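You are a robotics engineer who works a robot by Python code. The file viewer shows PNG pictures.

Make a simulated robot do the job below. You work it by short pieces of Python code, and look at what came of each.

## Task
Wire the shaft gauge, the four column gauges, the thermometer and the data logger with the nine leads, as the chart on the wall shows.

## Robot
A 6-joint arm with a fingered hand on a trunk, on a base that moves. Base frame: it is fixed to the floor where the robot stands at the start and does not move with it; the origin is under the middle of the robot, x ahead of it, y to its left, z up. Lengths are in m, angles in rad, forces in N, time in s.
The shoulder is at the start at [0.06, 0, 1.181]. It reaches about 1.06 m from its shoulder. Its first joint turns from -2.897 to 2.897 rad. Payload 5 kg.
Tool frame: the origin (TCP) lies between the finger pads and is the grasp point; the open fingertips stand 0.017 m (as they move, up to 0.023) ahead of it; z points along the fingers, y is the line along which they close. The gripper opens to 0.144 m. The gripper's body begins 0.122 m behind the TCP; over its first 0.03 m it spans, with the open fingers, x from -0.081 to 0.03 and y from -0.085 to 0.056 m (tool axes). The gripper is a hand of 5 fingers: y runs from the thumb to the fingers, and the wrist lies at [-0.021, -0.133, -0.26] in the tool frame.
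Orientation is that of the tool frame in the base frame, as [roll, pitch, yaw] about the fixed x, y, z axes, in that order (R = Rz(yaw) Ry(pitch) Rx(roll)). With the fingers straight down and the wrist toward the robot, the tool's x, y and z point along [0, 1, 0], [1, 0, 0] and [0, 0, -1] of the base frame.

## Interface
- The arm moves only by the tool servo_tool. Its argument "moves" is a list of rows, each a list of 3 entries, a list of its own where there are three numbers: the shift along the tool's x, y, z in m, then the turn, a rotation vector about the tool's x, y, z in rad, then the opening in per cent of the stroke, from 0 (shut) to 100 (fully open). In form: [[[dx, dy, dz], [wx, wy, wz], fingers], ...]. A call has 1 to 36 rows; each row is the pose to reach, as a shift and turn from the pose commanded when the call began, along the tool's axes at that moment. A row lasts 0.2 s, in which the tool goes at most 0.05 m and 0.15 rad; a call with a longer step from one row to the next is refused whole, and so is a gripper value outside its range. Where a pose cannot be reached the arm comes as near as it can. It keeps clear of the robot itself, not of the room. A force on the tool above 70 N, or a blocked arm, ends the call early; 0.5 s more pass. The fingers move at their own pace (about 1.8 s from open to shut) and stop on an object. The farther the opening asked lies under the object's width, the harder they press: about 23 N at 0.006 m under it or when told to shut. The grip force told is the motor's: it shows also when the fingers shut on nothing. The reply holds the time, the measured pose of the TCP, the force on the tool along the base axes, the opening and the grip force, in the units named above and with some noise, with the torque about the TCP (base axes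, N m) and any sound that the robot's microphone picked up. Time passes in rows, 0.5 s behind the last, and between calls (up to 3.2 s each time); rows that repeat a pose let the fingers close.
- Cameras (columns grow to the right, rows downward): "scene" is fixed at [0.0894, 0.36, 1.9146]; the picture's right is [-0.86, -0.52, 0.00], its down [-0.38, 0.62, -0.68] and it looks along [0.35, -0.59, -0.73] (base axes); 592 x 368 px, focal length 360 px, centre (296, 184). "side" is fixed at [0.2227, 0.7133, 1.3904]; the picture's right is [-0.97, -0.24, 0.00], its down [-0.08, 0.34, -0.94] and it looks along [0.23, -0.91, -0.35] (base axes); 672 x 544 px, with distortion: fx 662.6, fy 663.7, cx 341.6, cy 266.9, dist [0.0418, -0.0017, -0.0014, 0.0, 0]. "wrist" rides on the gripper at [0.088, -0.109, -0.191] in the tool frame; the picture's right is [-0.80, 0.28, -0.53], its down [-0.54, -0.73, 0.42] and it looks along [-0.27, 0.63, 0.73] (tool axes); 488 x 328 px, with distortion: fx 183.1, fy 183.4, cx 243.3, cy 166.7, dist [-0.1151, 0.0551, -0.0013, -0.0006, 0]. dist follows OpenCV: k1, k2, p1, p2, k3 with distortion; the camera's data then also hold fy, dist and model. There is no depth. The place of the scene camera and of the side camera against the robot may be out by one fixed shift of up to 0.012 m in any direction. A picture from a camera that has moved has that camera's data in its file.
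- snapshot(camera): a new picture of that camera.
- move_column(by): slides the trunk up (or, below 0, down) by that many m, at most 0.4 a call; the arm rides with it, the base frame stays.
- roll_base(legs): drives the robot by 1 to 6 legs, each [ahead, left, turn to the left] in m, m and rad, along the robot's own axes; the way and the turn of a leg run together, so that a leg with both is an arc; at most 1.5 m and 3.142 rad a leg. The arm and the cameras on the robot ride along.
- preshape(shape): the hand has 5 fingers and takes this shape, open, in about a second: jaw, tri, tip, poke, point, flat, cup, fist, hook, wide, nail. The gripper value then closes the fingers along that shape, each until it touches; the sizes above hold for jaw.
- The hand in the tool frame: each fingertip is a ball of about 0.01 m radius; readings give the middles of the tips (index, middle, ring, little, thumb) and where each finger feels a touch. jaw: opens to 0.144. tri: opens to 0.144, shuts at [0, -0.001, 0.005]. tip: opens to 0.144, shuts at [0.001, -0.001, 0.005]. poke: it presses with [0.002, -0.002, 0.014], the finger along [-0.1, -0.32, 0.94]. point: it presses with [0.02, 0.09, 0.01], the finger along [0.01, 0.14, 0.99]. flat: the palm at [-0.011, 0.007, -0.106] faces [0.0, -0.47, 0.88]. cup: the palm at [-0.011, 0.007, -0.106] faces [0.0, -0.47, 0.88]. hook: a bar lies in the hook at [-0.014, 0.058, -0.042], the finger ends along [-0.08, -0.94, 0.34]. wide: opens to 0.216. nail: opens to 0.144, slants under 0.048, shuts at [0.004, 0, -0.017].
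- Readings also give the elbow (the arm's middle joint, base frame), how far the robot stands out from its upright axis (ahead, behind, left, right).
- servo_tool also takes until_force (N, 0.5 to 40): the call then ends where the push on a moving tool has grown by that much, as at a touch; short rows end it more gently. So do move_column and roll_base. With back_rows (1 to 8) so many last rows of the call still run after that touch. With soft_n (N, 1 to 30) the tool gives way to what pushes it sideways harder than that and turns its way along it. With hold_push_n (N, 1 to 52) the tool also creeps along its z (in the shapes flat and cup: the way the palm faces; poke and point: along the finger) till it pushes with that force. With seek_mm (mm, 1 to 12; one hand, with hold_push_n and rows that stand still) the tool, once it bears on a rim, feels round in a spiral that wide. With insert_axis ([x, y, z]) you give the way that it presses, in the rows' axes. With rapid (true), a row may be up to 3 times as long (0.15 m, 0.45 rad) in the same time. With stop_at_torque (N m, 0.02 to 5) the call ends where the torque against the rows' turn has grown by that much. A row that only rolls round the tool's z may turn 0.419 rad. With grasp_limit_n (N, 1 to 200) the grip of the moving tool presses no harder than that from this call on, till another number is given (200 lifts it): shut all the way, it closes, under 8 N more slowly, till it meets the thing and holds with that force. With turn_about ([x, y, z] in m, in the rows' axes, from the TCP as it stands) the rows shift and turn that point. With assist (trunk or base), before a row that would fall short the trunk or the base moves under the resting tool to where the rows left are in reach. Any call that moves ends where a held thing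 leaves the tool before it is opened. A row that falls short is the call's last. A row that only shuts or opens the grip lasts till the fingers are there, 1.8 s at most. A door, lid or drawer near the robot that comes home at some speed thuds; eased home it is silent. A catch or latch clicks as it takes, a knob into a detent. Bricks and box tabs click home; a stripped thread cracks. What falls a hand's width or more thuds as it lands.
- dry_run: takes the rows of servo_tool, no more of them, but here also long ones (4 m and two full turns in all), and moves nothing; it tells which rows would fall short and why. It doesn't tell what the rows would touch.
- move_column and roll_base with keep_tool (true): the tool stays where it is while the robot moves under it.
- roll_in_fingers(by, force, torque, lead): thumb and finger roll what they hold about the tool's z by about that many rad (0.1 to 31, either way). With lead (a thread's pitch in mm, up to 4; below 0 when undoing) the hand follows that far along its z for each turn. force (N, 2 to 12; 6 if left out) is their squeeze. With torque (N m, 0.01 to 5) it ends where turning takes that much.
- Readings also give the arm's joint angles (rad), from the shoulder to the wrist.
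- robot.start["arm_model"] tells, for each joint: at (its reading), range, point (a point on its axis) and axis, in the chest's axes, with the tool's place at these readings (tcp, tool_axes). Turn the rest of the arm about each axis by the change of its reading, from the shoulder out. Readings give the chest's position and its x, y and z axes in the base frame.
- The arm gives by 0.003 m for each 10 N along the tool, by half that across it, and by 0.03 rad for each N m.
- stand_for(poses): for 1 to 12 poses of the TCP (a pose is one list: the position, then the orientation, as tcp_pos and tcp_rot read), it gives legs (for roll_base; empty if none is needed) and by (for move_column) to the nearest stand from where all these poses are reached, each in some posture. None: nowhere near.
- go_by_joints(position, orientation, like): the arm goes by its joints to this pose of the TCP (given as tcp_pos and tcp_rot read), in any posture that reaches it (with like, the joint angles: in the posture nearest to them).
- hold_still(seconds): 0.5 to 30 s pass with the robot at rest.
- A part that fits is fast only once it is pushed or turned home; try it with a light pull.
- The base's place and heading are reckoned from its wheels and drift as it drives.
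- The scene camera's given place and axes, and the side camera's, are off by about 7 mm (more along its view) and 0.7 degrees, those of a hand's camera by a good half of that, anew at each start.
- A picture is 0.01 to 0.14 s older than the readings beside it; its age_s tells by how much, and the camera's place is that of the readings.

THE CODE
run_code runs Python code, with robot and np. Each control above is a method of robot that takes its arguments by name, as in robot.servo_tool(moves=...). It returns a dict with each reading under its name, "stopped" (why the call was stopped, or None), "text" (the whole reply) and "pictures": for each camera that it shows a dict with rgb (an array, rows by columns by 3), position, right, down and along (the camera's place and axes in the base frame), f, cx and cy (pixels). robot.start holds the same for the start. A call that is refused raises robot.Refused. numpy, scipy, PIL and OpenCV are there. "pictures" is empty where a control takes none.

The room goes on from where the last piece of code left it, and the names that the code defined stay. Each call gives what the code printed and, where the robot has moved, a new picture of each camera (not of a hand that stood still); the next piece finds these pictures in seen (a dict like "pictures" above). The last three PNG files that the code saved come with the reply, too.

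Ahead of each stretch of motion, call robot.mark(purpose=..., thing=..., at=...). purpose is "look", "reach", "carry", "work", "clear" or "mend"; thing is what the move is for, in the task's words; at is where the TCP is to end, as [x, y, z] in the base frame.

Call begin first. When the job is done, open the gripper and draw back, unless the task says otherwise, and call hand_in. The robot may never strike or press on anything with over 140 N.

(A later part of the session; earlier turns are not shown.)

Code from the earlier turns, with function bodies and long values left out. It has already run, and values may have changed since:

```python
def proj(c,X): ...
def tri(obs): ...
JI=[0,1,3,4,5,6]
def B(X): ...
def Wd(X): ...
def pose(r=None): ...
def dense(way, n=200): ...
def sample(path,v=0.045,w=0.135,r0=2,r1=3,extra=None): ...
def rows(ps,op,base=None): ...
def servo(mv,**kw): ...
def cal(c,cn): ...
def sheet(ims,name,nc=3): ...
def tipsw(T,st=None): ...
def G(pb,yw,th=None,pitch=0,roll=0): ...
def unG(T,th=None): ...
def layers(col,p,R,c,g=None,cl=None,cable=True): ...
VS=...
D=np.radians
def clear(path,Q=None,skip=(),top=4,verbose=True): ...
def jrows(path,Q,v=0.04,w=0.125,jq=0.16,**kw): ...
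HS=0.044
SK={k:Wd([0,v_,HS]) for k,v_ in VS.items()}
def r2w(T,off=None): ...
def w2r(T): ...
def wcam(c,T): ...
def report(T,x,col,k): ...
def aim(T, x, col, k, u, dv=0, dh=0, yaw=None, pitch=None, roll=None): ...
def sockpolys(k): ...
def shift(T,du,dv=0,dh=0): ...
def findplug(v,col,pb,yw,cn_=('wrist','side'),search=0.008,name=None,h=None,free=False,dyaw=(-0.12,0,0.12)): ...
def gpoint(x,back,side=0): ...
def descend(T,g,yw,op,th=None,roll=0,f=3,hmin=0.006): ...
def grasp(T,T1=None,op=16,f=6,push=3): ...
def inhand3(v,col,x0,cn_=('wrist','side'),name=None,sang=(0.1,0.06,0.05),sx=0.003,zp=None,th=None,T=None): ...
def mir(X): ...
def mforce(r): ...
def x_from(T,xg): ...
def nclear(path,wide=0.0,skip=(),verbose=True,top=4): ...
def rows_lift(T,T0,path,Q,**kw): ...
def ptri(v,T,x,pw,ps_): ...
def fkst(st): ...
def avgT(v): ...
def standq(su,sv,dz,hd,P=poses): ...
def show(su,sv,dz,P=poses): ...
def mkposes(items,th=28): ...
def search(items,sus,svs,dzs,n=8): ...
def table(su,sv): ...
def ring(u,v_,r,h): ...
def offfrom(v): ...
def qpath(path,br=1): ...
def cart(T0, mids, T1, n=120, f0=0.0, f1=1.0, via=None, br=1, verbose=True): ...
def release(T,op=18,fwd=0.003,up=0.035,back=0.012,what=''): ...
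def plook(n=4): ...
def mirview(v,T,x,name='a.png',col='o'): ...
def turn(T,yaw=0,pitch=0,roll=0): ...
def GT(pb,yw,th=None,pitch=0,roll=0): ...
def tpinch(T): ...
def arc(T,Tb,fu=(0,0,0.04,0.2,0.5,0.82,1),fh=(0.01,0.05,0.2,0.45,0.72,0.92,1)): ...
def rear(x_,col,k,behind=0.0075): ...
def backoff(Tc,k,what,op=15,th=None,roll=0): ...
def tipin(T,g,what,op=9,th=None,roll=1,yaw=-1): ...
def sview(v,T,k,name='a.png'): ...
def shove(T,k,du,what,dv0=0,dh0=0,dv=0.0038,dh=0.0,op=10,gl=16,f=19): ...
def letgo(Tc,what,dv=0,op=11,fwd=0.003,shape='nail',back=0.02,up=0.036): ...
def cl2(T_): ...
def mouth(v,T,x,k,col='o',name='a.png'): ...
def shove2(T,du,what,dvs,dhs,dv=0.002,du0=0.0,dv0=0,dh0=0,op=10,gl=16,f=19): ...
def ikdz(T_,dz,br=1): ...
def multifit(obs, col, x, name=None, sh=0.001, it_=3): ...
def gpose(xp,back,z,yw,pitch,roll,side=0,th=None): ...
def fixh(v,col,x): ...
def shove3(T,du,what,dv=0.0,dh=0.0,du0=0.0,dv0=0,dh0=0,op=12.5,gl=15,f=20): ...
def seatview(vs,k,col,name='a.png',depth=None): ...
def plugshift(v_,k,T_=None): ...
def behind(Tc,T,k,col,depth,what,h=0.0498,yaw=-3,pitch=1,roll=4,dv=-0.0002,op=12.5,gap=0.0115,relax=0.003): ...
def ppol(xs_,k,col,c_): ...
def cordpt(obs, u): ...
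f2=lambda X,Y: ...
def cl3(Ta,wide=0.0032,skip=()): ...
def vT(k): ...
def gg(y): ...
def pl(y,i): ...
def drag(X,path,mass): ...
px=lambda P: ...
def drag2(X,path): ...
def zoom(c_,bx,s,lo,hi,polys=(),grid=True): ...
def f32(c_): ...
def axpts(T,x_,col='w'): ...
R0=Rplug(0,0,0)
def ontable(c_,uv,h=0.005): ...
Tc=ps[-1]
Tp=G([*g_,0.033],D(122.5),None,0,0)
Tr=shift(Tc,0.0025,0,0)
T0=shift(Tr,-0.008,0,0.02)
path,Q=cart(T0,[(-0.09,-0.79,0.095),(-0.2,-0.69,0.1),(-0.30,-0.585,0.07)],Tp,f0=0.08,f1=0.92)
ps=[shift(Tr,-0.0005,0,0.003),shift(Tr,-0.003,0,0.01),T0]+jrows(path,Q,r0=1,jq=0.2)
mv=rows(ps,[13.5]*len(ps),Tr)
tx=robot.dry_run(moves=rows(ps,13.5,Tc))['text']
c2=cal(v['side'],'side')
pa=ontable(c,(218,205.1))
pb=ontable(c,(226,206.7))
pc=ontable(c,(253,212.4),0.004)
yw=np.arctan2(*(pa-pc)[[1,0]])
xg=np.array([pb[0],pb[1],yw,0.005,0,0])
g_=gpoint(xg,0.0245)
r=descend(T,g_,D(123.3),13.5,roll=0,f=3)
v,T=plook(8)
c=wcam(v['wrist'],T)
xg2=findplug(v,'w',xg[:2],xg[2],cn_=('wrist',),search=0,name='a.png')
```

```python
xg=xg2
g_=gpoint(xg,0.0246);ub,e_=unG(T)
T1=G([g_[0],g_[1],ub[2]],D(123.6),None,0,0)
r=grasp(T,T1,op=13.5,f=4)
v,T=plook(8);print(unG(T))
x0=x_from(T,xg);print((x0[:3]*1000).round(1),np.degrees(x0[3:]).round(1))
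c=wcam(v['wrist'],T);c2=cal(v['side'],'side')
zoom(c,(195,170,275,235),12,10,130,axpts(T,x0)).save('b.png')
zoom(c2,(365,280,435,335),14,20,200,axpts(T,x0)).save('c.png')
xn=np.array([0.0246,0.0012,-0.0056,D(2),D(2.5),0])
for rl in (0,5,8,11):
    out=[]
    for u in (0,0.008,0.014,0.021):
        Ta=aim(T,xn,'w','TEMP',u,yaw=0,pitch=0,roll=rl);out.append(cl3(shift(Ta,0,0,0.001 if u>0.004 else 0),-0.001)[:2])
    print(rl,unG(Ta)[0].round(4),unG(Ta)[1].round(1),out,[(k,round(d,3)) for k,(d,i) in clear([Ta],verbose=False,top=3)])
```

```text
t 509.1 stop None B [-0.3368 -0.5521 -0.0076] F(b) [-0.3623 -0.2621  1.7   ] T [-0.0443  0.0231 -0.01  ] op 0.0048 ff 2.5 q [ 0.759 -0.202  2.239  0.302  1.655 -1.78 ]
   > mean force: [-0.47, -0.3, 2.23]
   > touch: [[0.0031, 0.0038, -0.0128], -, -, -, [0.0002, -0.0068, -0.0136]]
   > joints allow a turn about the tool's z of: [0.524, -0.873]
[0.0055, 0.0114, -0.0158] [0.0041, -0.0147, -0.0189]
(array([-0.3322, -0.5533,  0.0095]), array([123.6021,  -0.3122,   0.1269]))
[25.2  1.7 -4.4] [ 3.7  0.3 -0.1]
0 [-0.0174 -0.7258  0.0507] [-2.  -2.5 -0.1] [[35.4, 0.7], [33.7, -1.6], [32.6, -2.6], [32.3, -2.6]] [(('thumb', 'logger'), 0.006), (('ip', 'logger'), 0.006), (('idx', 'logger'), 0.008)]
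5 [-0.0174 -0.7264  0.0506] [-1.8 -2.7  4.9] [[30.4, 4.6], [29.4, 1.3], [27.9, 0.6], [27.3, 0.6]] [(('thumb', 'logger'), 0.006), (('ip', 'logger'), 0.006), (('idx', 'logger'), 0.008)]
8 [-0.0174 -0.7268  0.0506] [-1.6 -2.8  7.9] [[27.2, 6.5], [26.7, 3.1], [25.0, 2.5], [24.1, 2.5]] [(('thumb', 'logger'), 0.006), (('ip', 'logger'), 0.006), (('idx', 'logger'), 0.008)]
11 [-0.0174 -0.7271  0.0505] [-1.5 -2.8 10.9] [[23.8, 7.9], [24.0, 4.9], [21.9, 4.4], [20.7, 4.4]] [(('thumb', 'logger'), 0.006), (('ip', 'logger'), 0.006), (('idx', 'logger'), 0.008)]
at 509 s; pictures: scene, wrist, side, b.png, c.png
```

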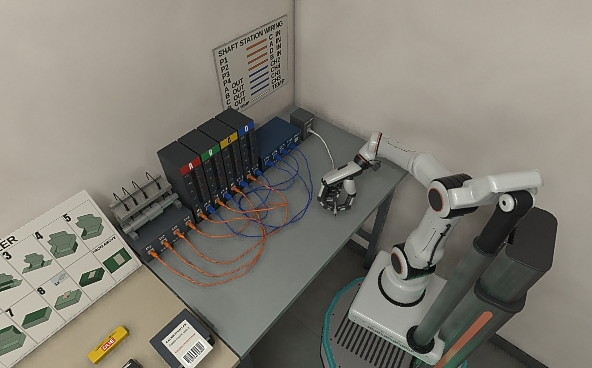

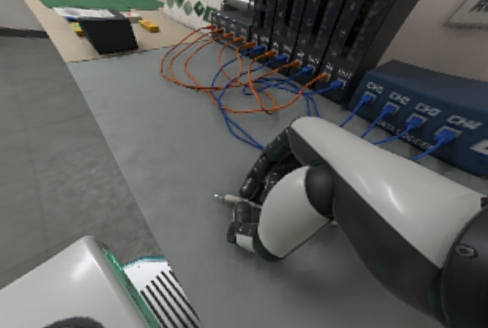

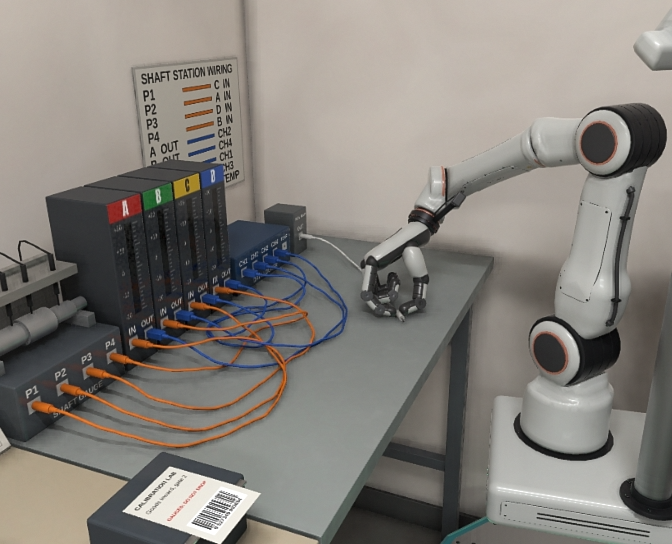

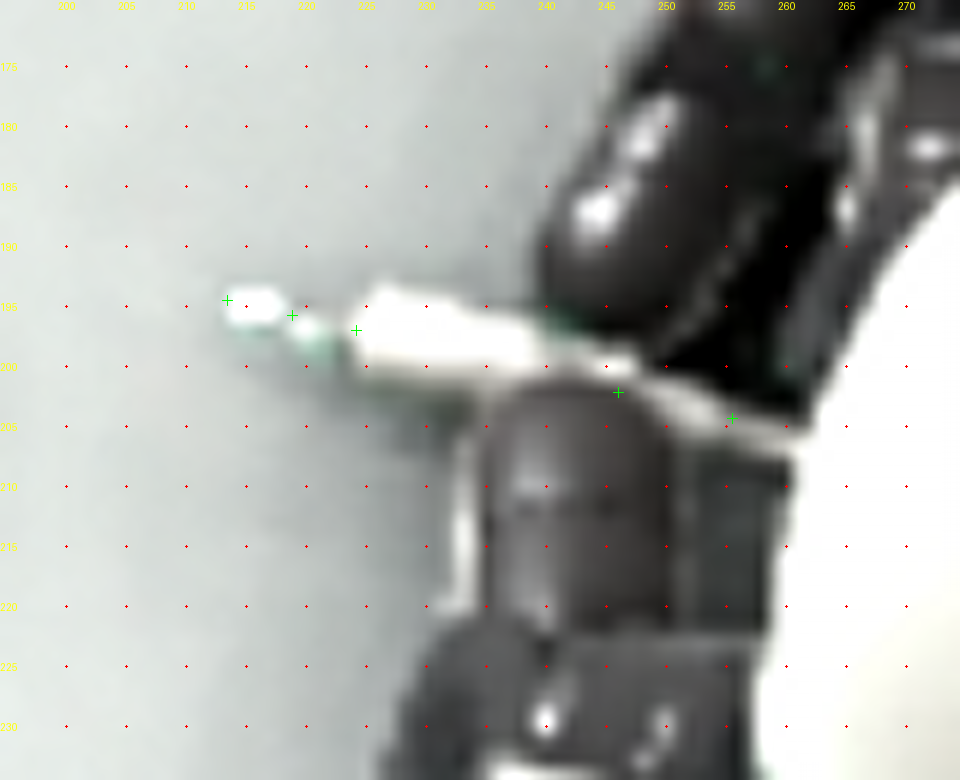

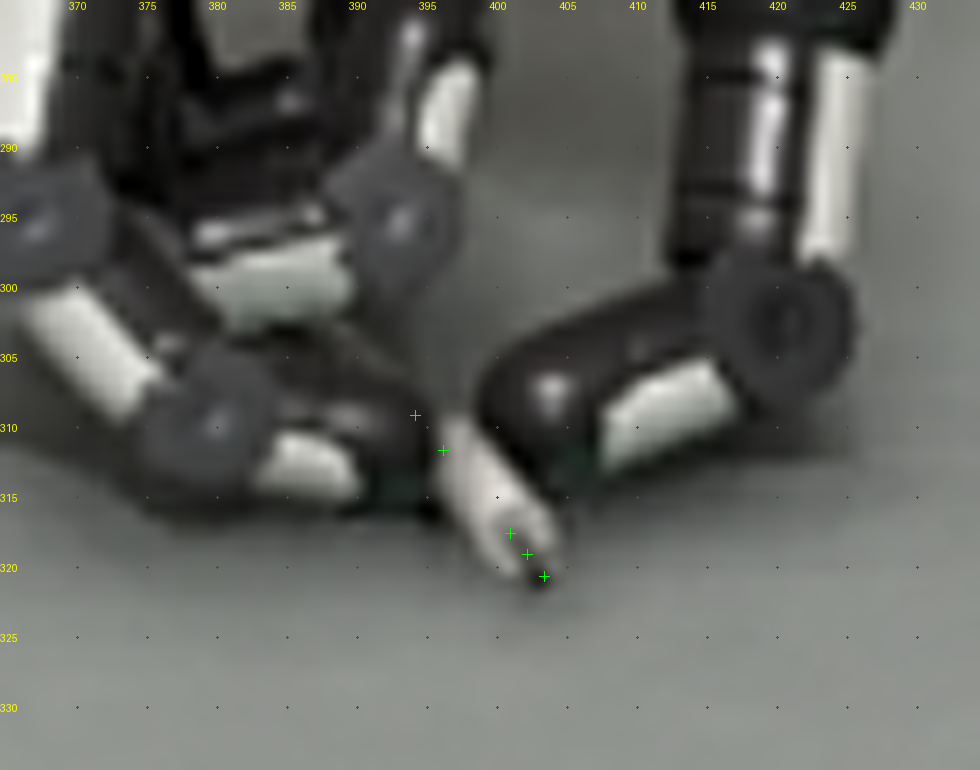

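```python
bg2=f32(cal(v['side'],'side')).copy()
xn=np.array([0.025,0.0015,-0.0056,D(3),D(2),0])
Tc=r2w(pose());T0=shift(Tc,0.002,-0.001,0.016)
Te=aim(G([-0.06,VS['TEMP'],0.052],D(12)),xn,'w','TEMP',-0.026,0.009,0.006,yaw=17,pitch=0,roll=3)
print(unG(Te))
mids=[(-0.295,-0.562,0.056),(-0.21,-0.625,0.075),(-0.125,-0.703,0.07)]
path,Q=cart(T0,mids,Te,f0=0.0,f1=1.0)
print(Q[::12][:,JI].round(2))
ps=rows_lift(Tc,T0,path,Q,v=0.035,jq=0.18)
mv=rows(ps,0,Tc);tx=robot.dry_run(moves=mv)['text'];print(len(mv),tx[:30]);assert tx.startswith('every')
what="white lead to the logger's TEMP"
robot.mark(purpose='carry',thing=what,at=[float(a) for a in w2r(aim(Te,xn,'w','TEMP',-0.003,yaw=0,pitch=0,roll=7))[0]])
r=servo(mv,grasp_limit_n=4);Tc=Te
print(r['fingertips'][0],r['fingertips'][4])
v,T=plook(16);print(unG(T))
print(plugshift(v,'CH4'),plugshift(v,'CH3'));report(T,xn,'w','TEMP')
c=wcam(v['wrist'],T);c2=cal(v['side'],'side')
cd=dict(c2);cd['f32']=128+(f32(c2)-bg2)*2
sheet([zoom(c,(185,175,270,215),17,30,140),zoom(c,(185,175,270,215),17,30,140,axpts(T,xn)+sockpolys('TEMP'))],'a.png',1)
sheet([zoom(c2,(277,230,322,256),17,30,190),zoom(c2,(277,230,322,256),17,30,190,axpts(T,xn)+sockpolys('TEMP')),zoom(cd,(277,230,322,256),17,0,255)],'b.png',2)
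```

```text
(array([-0.063 , -0.7284,  0.0565]), array([14.1067, -2.1516,  2.8933]))
clear [(('lit', 'table'), 0.02, 0), (('ring', 'table'), 0.026, 0), (('ring2', 'table'), 0.03, 0), (('mid', 'table'), 0.031, 0), (('lit2', 'table'), 0.033, 0)]
plug clear mm [(('thumb', 'CH4'), 22.8, 119), (('idx2', 'RT'), 35.0, 119), (('idx', 'RT'), 40.0, 119), (('mid', 'RT'), 45.0, 119)]
qmin [ 0.39 -0.31  1.89 -0.77  0.61 -1.77] qmax [ 0.77 -0.    2.21  0.49  1.7   1.43]
[[ 0.77 -0.21  2.21  0.28  1.7  -1.77]
 [ 0.76 -0.24  2.17  0.33  1.63 -1.6 ]
 [ 0.76 -0.26  2.16  0.4   1.51 -1.41]
 [ 0.76 -0.28  2.15  0.46  1.35 -1.19]
 [ 0.75 -0.3   2.15  0.49  1.16 -0.94]
 [ 0.71 -0.31  2.16  0.46  0.95 -0.62]
 [ 0.65 -0.31  2.15  0.34  0.76 -0.22]
 [ 0.58 -0.27  2.12  0.07  0.64  0.27]
 [ 0.5  -0.2   2.07 -0.29  0.62  0.8 ]
 [ 0.43 -0.11  1.99 -0.6   0.68  1.2 ]]
25 every row is in reach
fingerti
t 515.4 stop None B [-0.0638 -0.7317  0.0392] F(b) [-0.165  -0.2297 -0.1   ] T [-0.0099 -0.0016  0.    ] op 0.0037 ff 2.9 q [ 0.386 -0.01   1.904 -0.771  0.756  1.438]
   > touch: [[0.002, 0.0034, -0.0103], -, -, -, [0.0011, -0.0056, -0.0091]]
   > joints allow a turn about the tool's z of: [3.142, -0.349]
[0.0055, 0.0114, -0.0158] [0.004, -0.0143, -0.0179]
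(array([-0.0642, -0.727 ,  0.0566]), array([14.3195, -1.766 ,  3.0055]))
(array([0.3, 1.5]), 0.3, array([180., 207.]), 0.62) (array([-1.3,  1.3]), 1.6, array([153., 237.]), 0.65)
tip-socket mm [-27.2  10.5   6.4] yaw,pitch,roll [17.2  0.4  3.1]
at 515 s; pictures: scene, wrist, side, a.png, b.png
```

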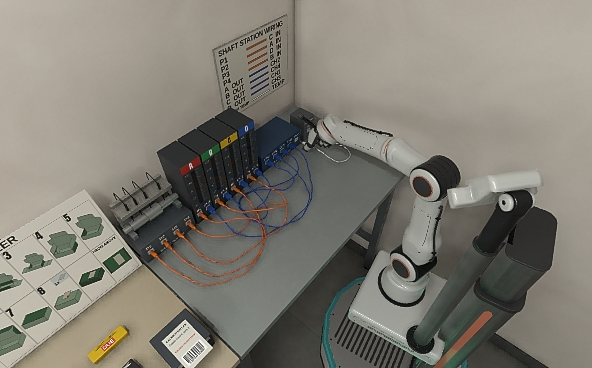

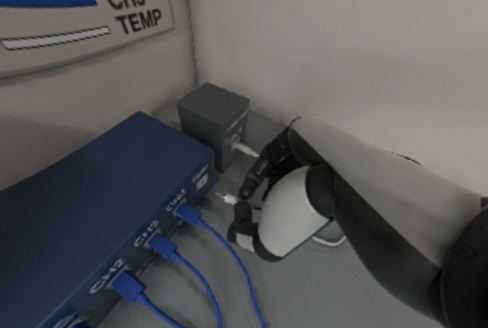

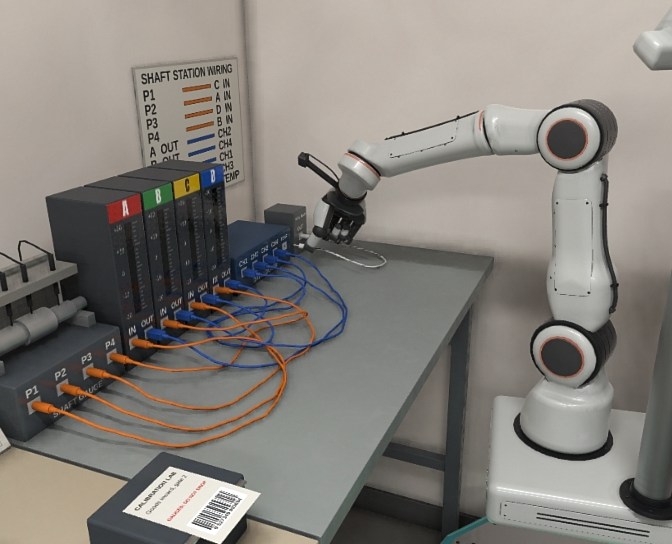

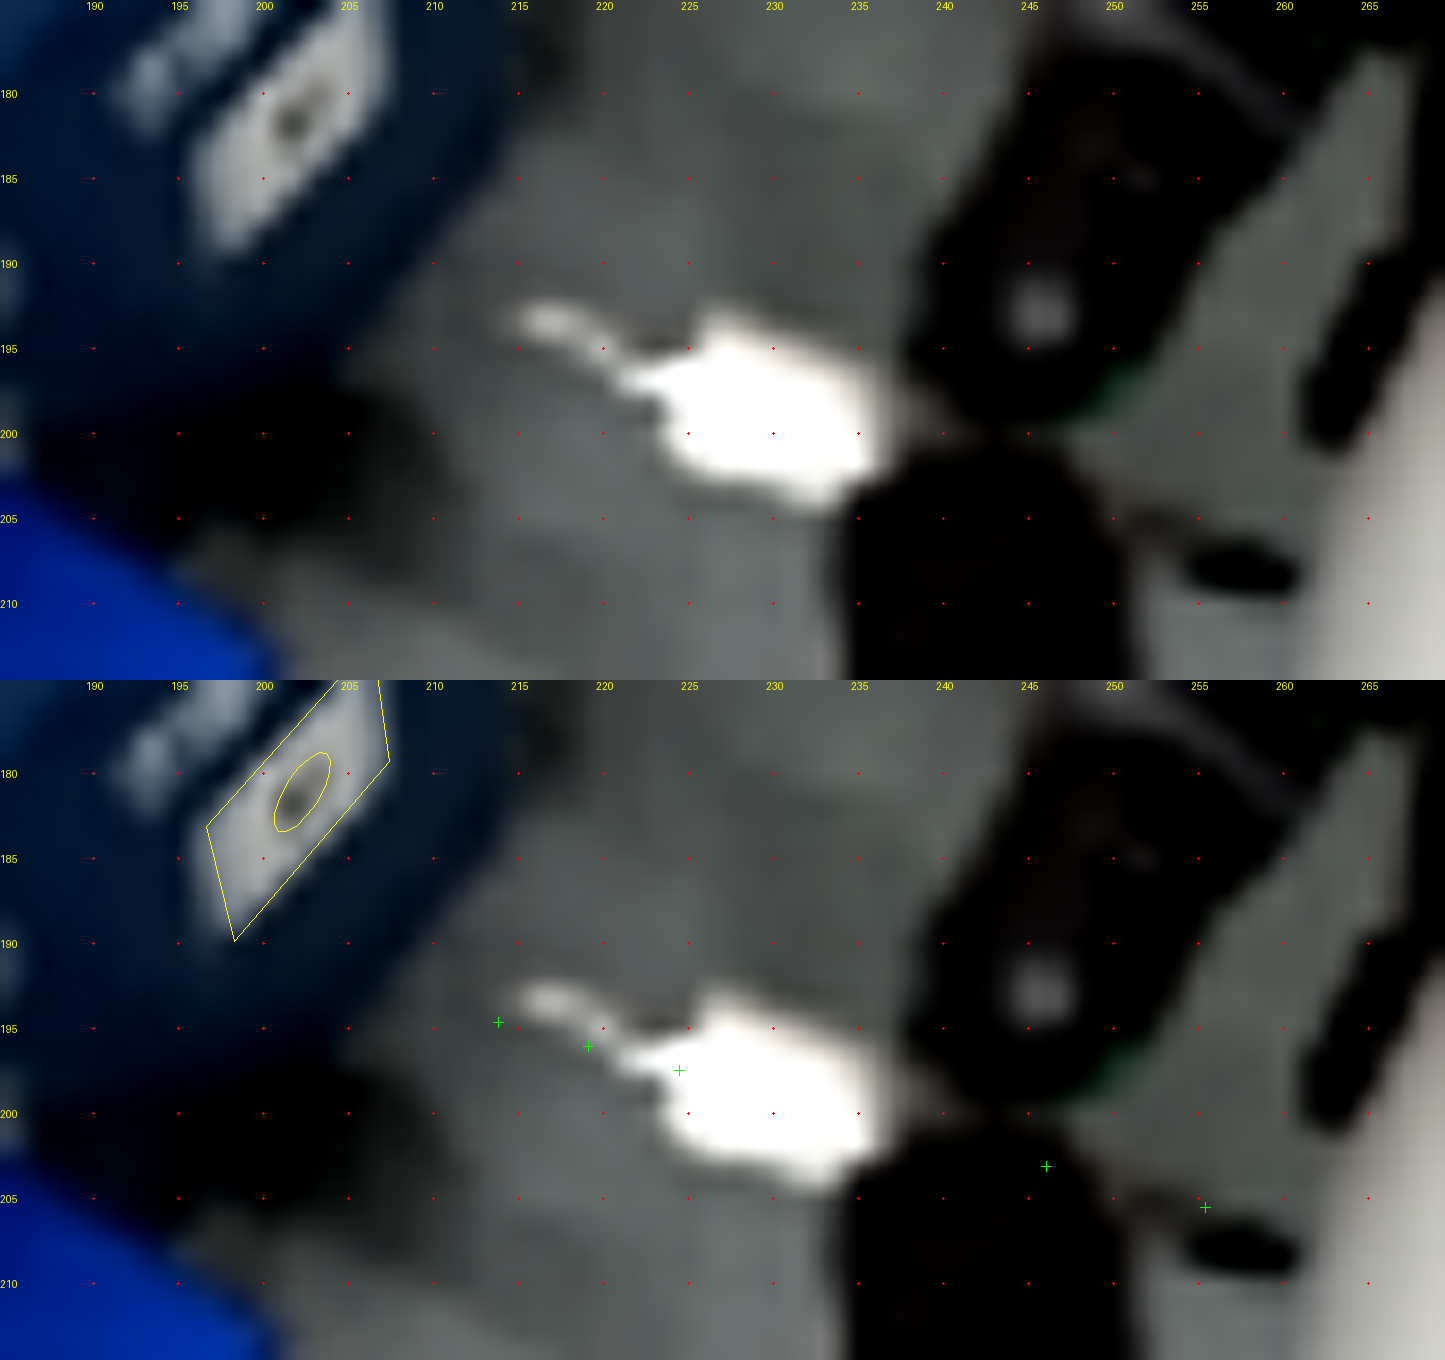

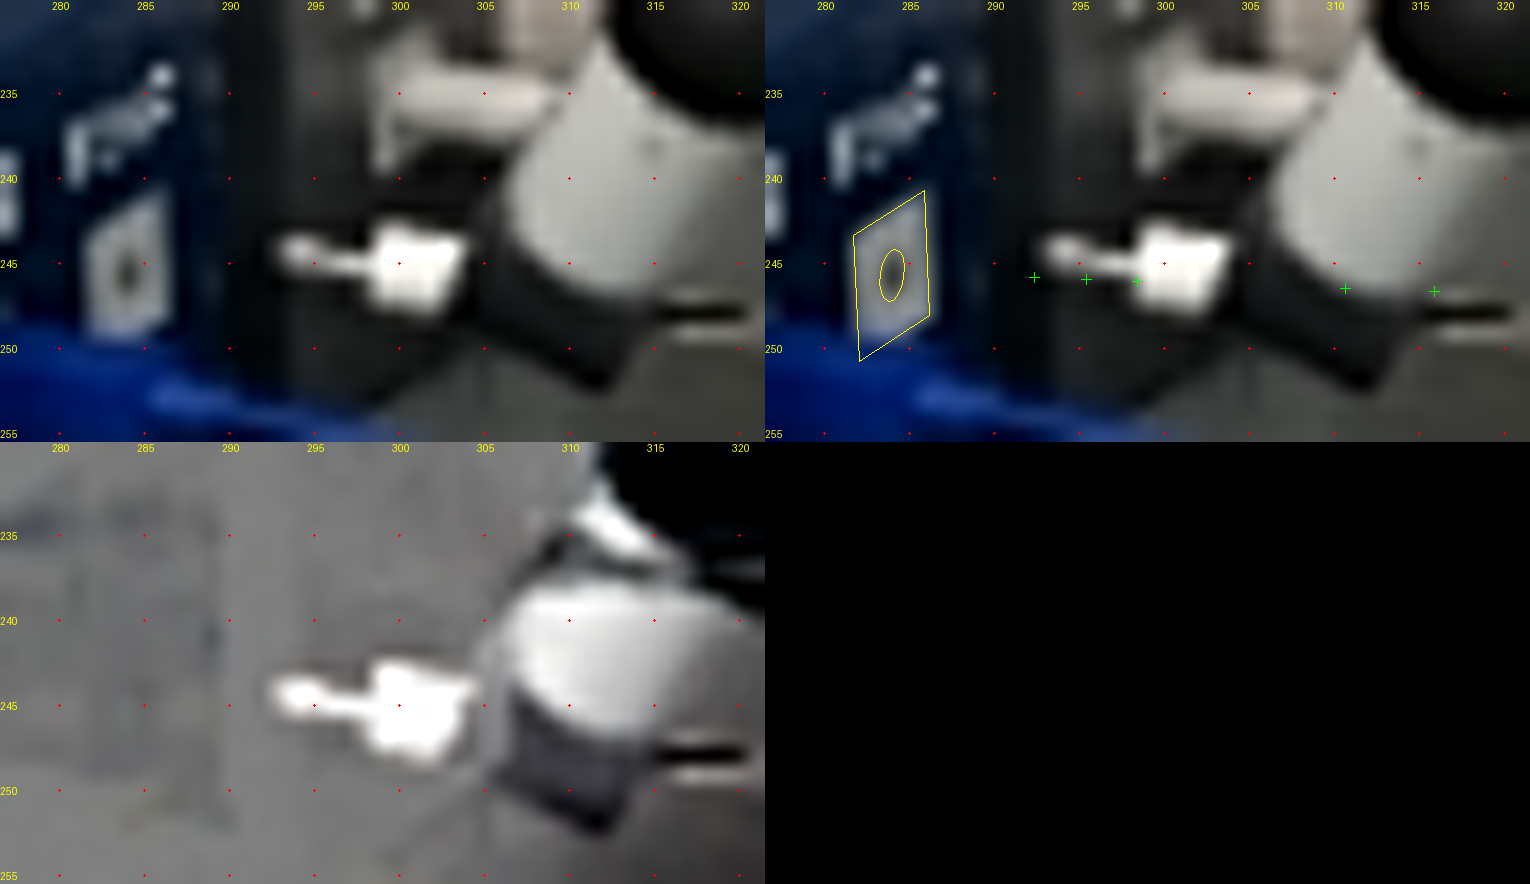

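```python
obs=[(c2,(294,244.25),(318,247.9)),(c,(216.8,193.8),(257.5,207.9))]
p1=cordpt(obs,-0.028);p2=cordpt(obs,-0.08);e=p1-p2;yw=np.arctan2(e[1],e[0]);pt=np.arctan2(e[2],np.hypot(e[0],e[1]));print('yaw,pitch',np.degrees([yw,pt]))
for u in (-0.027,-0.028,-0.029,-0.04,-0.041,-0.042): print(u,proj(c,Wd(cordpt(obs,u)))[0].round(1),proj(c2,Wd(cordpt(obs,u)))[0].round(1))
pf=cordpt(obs,-0.0412)
xm=x_from(T,np.array([pf[0],pf[1],yw,pf[2],pt,0]));print(xm*[1000,1000,1000,57.3,57.3,57.3])
report(T,xm,'w','TEMP')
x=inhand3(v,'w',xm,name='a.png',zp=(-0.007,0.002));report(T,x,'w','TEMP')
X,res=tri([(c,np.array((202.0,181.2))),(c2,np.array((284.0,245.7)))]);print(B(X)-[0,VS['TEMP'],HS],res,proj(c,SK['TEMP']),proj(c2,SK['TEMP']))
```

```text
yaw,pitch [15.3189  6.8002]
-0.027 [213.7 192.7] [292.3 244. ]
-0.028 [214.5 193. ] [292.7 244.1]
-0.029 [215.3 193.3] [293.2 244.1]
-0.04 [224.  196.3] [298.1 244.9]
-0.041 [224.8 196.6] [298.6 244.9]
-0.042 [225.5 196.9] [299. 245.]
[24.3022  1.6275 -2.9896  1.4547  8.5021 -3.0698]
tip-socket mm [-27.8   9.9  10.6] yaw,pitch,roll [15.3  6.8 -0. ]
in hand mm [25.  -0.4 -5.7] [-0.9  8.8 -3.1] at pinch y,z [ 0.  -9.5] prior [-0.2 -7. ] shift [-0. -0. -0.] cost 630
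tip-socket mm [-26.6   7.7   7.8] yaw,pitch,roll [12.9  7.  -0.1]
[-0.      0.0003  0.0002] [array([0.1, 0. ]), array([-0.1, -0. ])] [[202.2942 181.1184]] [[283.9763 245.706 ]]
at 515 s; pictures: a.png
```

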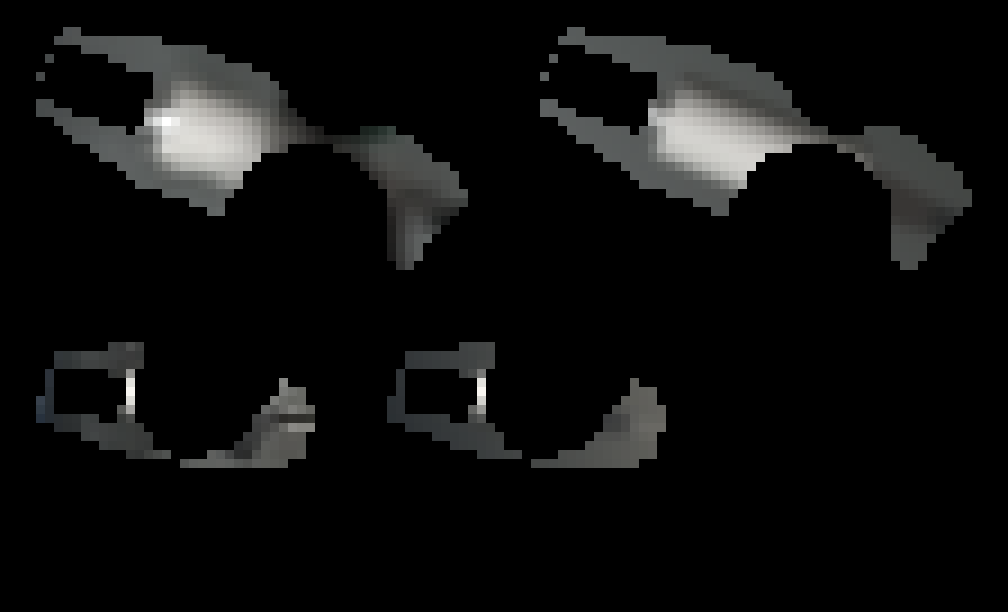

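```python
xm[5]=0;xm[0]=0.0245
kw=dict(yaw=1,pitch=0.8,roll=6.5)
Ta=aim(T,xm,'w','TEMP',-0.0032,0.0003,0.0002,**kw);print(unG(Ta))
for u in (0,0.008,0.014,0.021):
    Tb=aim(T,xm,'w','TEMP',u,**kw);print(u,cl3(Tb,-0.001)[:2],[(k,round(d,3)) for k,(d,i) in clear([Tb],verbose=False,top=3)])
what="white lead into the logger's TEMP"
robot.mark(purpose='carry',thing=what,at=[float(a) for a in w2r(aim(T,xm,'w','TEMP',0.005,**kw))[0]])
Tm=aim(T,xm,'w','TEMP',-0.012,0.002,0.0025,yaw=4.5,pitch=2,roll=5.5)
path=dense([T,Tm,Ta]);nclear(path)
ps=sample(path,v=0.005,w=0.045,r0=1,r1=1)
r=servo(rows(ps,0,T),until_force=2.5,grasp_limit_n=4);Tc=Ta
print(r['fingertips'][0],r['fingertips'][4])
v,T=plook(16);print(unG(T));report(T,xm,'w','TEMP');print(plugshift(v,'CH4'),plugshift(v,'CH3'))
c=wcam(v['wrist'],T);c2=cal(v['side'],'side')
cd=dict(c2);cd['f32']=128+(f32(c2)-bg2)*2
sheet([zoom(c,(198,180,268,215),20,30,140),zoom(c,(198,180,268,215),20,30,140,axpts(T,xm)+sockpolys('TEMP'))],'a.png',1)
sheet([zoom(c2,(275,235,315,256),20,20,170),zoom(c2,(275,235,315,256),20,20,170,axpts(T,xm)+sockpolys('TEMP')),zoom(cd,(275,235,315,256),20,0,255)],'b.png',2)
```

```text
(array([-0.0411, -0.7276,  0.0501]), array([ 0.5089, -7.8102,  6.3618]))
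0 [27.7, 5.7] [(('thumb', 'logger'), 0.027), (('ip', 'logger'), 0.028), (('idx', 'logger'), 0.028)]
0.008 [25.0, 1.3] [(('thumb', 'logger'), 0.019), (('ip', 'logger'), 0.02), (('idx', 'logger'), 0.02)]
0.014 [24.0, 0.5] [(('thumb', 'logger'), 0.013), (('ip', 'logger'), 0.014), (('idx', 'logger'), 0.014)]
0.021 [23.9, 0.5] [(('thumb', 'logger'), 0.006), (('ip', 'logger'), 0.007), (('idx', 'logger'), 0.007)]
plug clear mm [(('thumb', 'CH4'), 5.6, 199), (('idx2', 'RT'), 27.5, 199), (('thumb', 'CH3'), 31.8, 199), (('idx', 'RT'), 35.5, 199)]
t 517.5 stop None B [-0.0414 -0.7342  0.0318] F(b) [-0.5096  0.0177 -0.3   ] T [-0.0115  0.0082 -0.01  ] op 0.0035 ff 3.3 q [ 0.307  0.169  1.656 -0.916  1.148  1.524]
   > touch: [[0.0012, 0.0031, -0.0088], -, -, -, [0.0006, -0.0058, -0.0088]]
   > joints allow a turn about the tool's z of: [2.793, -0.873]
[0.0055, 0.0114, -0.0158] [0.004, -0.0143, -0.0179]
(array([-0.0401, -0.7281,  0.05  ]), array([ 0.4667, -8.151 ,  6.3922]))
tip-socket mm [-2.3 -0.2 -0.1] yaw,pitch,roll [1.  0.5 6.5]
(array([-0.3,  1.4]), 0.3, array([197., 227.]), 0.42) (array([-1.3,  1. ]), 1.1, array([180., 268.]), 0.55)
at 517 s; pictures: scene, wrist, side, a.png, b.png
```

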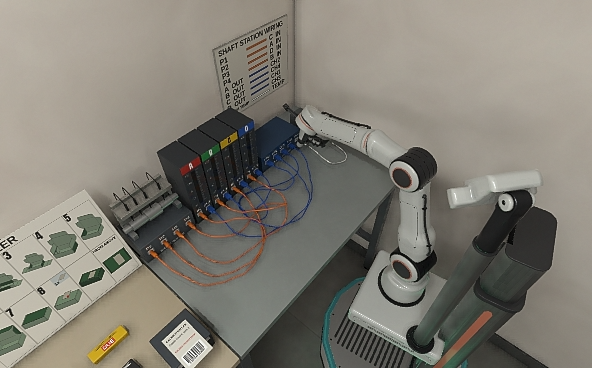

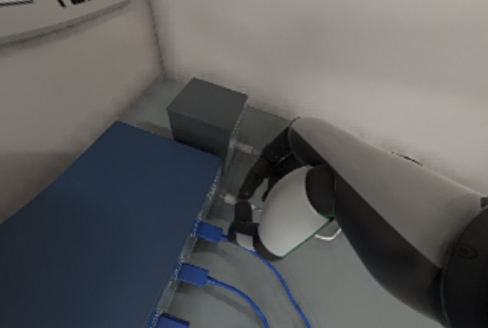

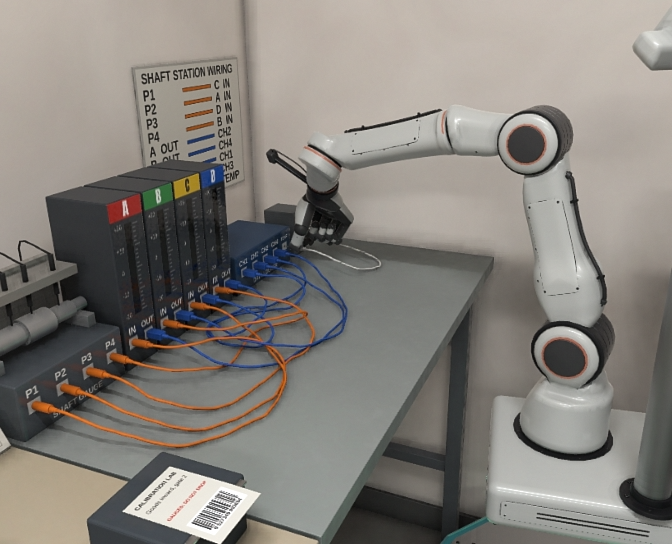

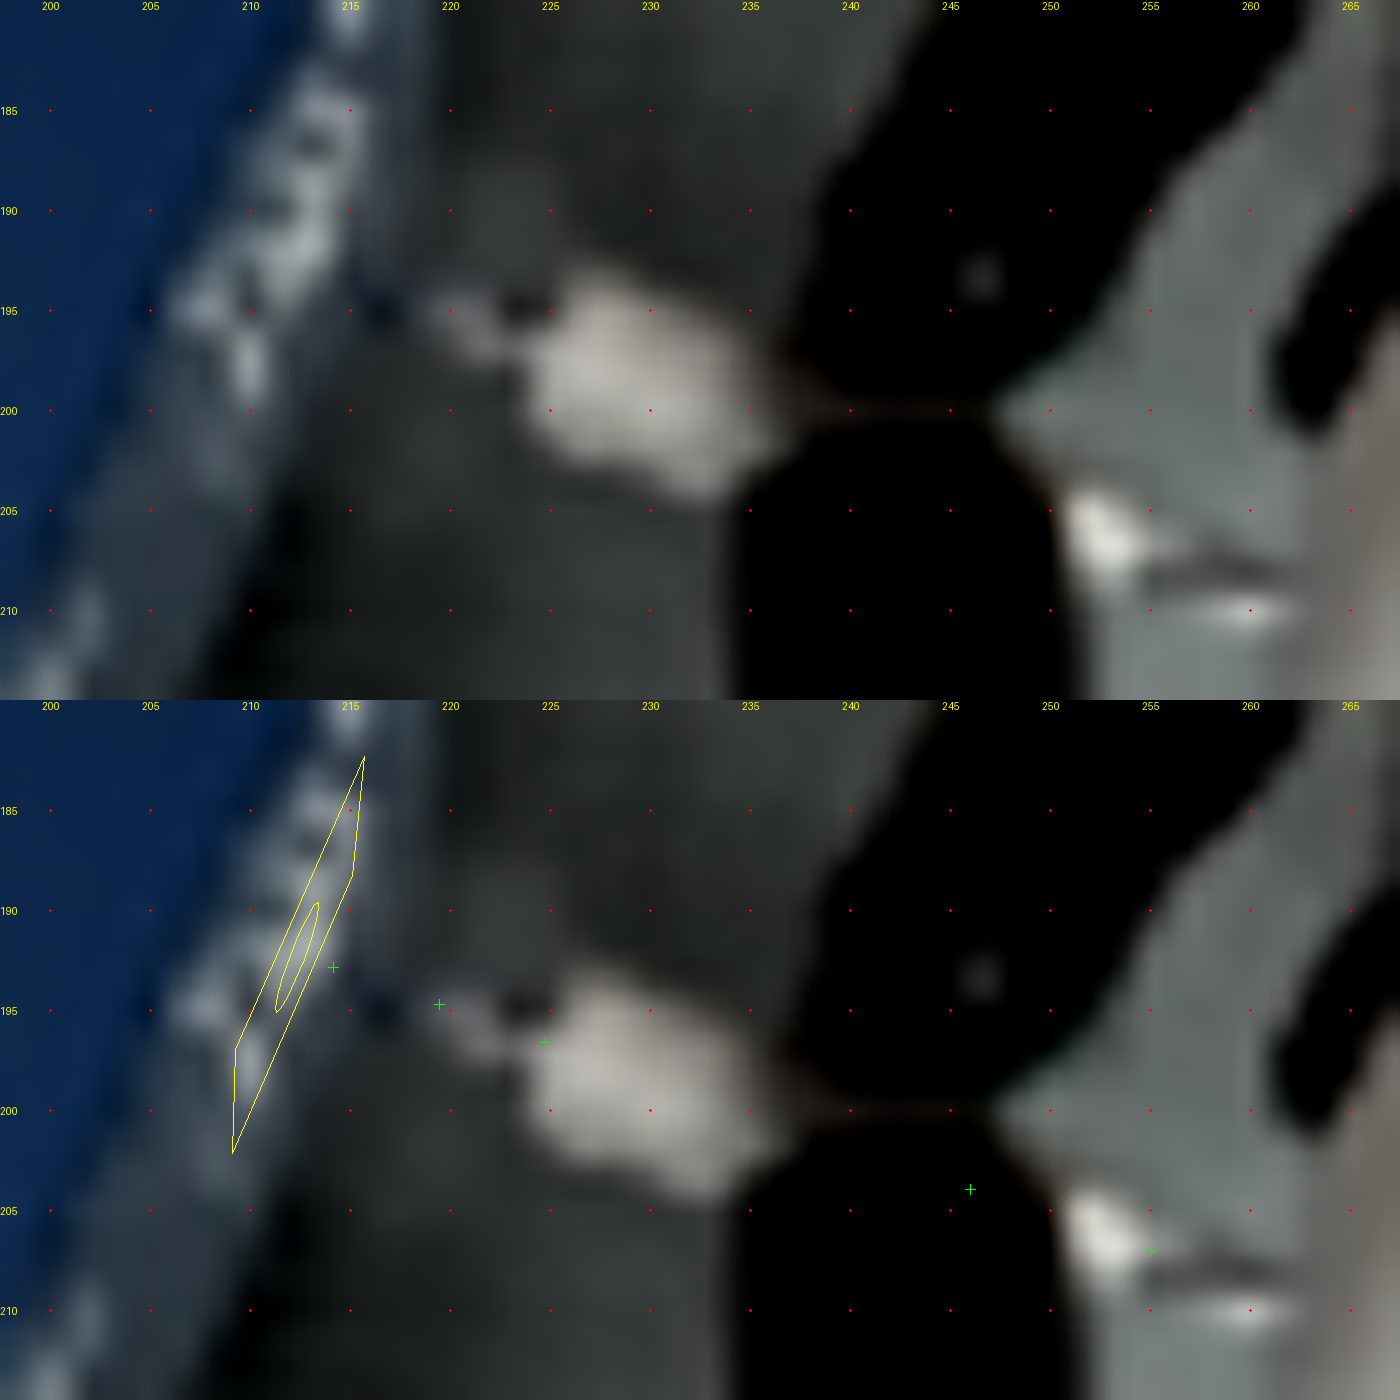

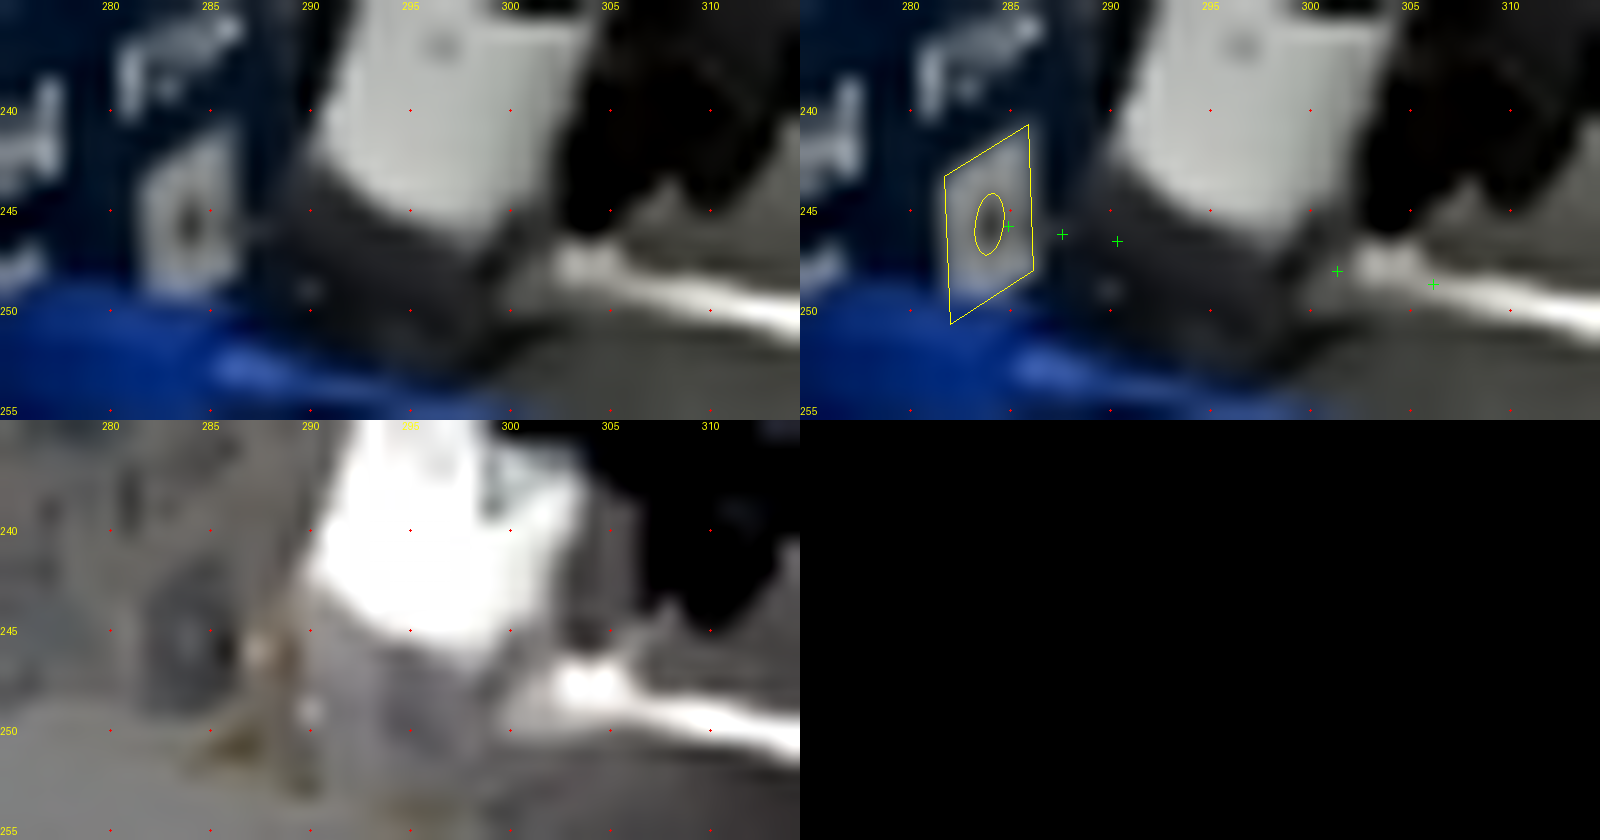

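```python
ps=[shift(T,du,0.0001,0.0001) for du in (0.0012,0.0026,0.0041,0.0056,0.007)]
ps+=[ps[-1]]*2
r=servo(rows(ps,0,T),until_force=3.5,grasp_limit_n=5);Tc=ps[-1]
print(r['fingertips'][0],r['fingertips'][4],mforce(r))
v,T=plook(12);print(unG(T));report(T,xm,'w','TEMP')
c=wcam(v['wrist'],T);c2=cal(v['side'],'side')
sheet([zoom(c,(198,180,268,215),16,25,120),zoom(c,(198,180,268,215),16,25,120,axpts(T,xm)+sockpolys('TEMP'))],'a.png',1)
sheet([zoom(c2,(275,235,315,256),20,20,170),zoom(c2,(275,235,315,256),20,20,170,axpts(T,xm)+sockpolys('TEMP'))],'b.png',2)
```

```text
t 519.0 stop None B [-0.0344 -0.7339  0.0332] F(b) [-1.8587 -0.4063  0.4   ] T [0. 0. 0.] op 0.0035 ff 3.5 q [ 0.304  0.187  1.634 -0.916  1.155  1.52 ]
   > mean force: [-1.54, -0.15, -0.32]
   > touch: [[0.0009, 0.0044, -0.0089], -, -, -, [0.001, -0.0062, -0.0087]]
   > joints allow a turn about the tool's z of: [2.793, -0.873]
[0.0055, 0.0114, -0.0158] [0.0034, -0.0142, -0.0178] [-1.4954 -0.3974 -0.32  ]
(array([-0.0339, -0.728 ,  0.051 ]), array([ 0.488 , -8.1411,  6.4088]))
tip-socket mm [ 3.9 -0.1  0.9] yaw,pitch,roll [1.  0.5 6.5]
at 519 s; pictures: scene, wrist, side, a.png, b.png
```

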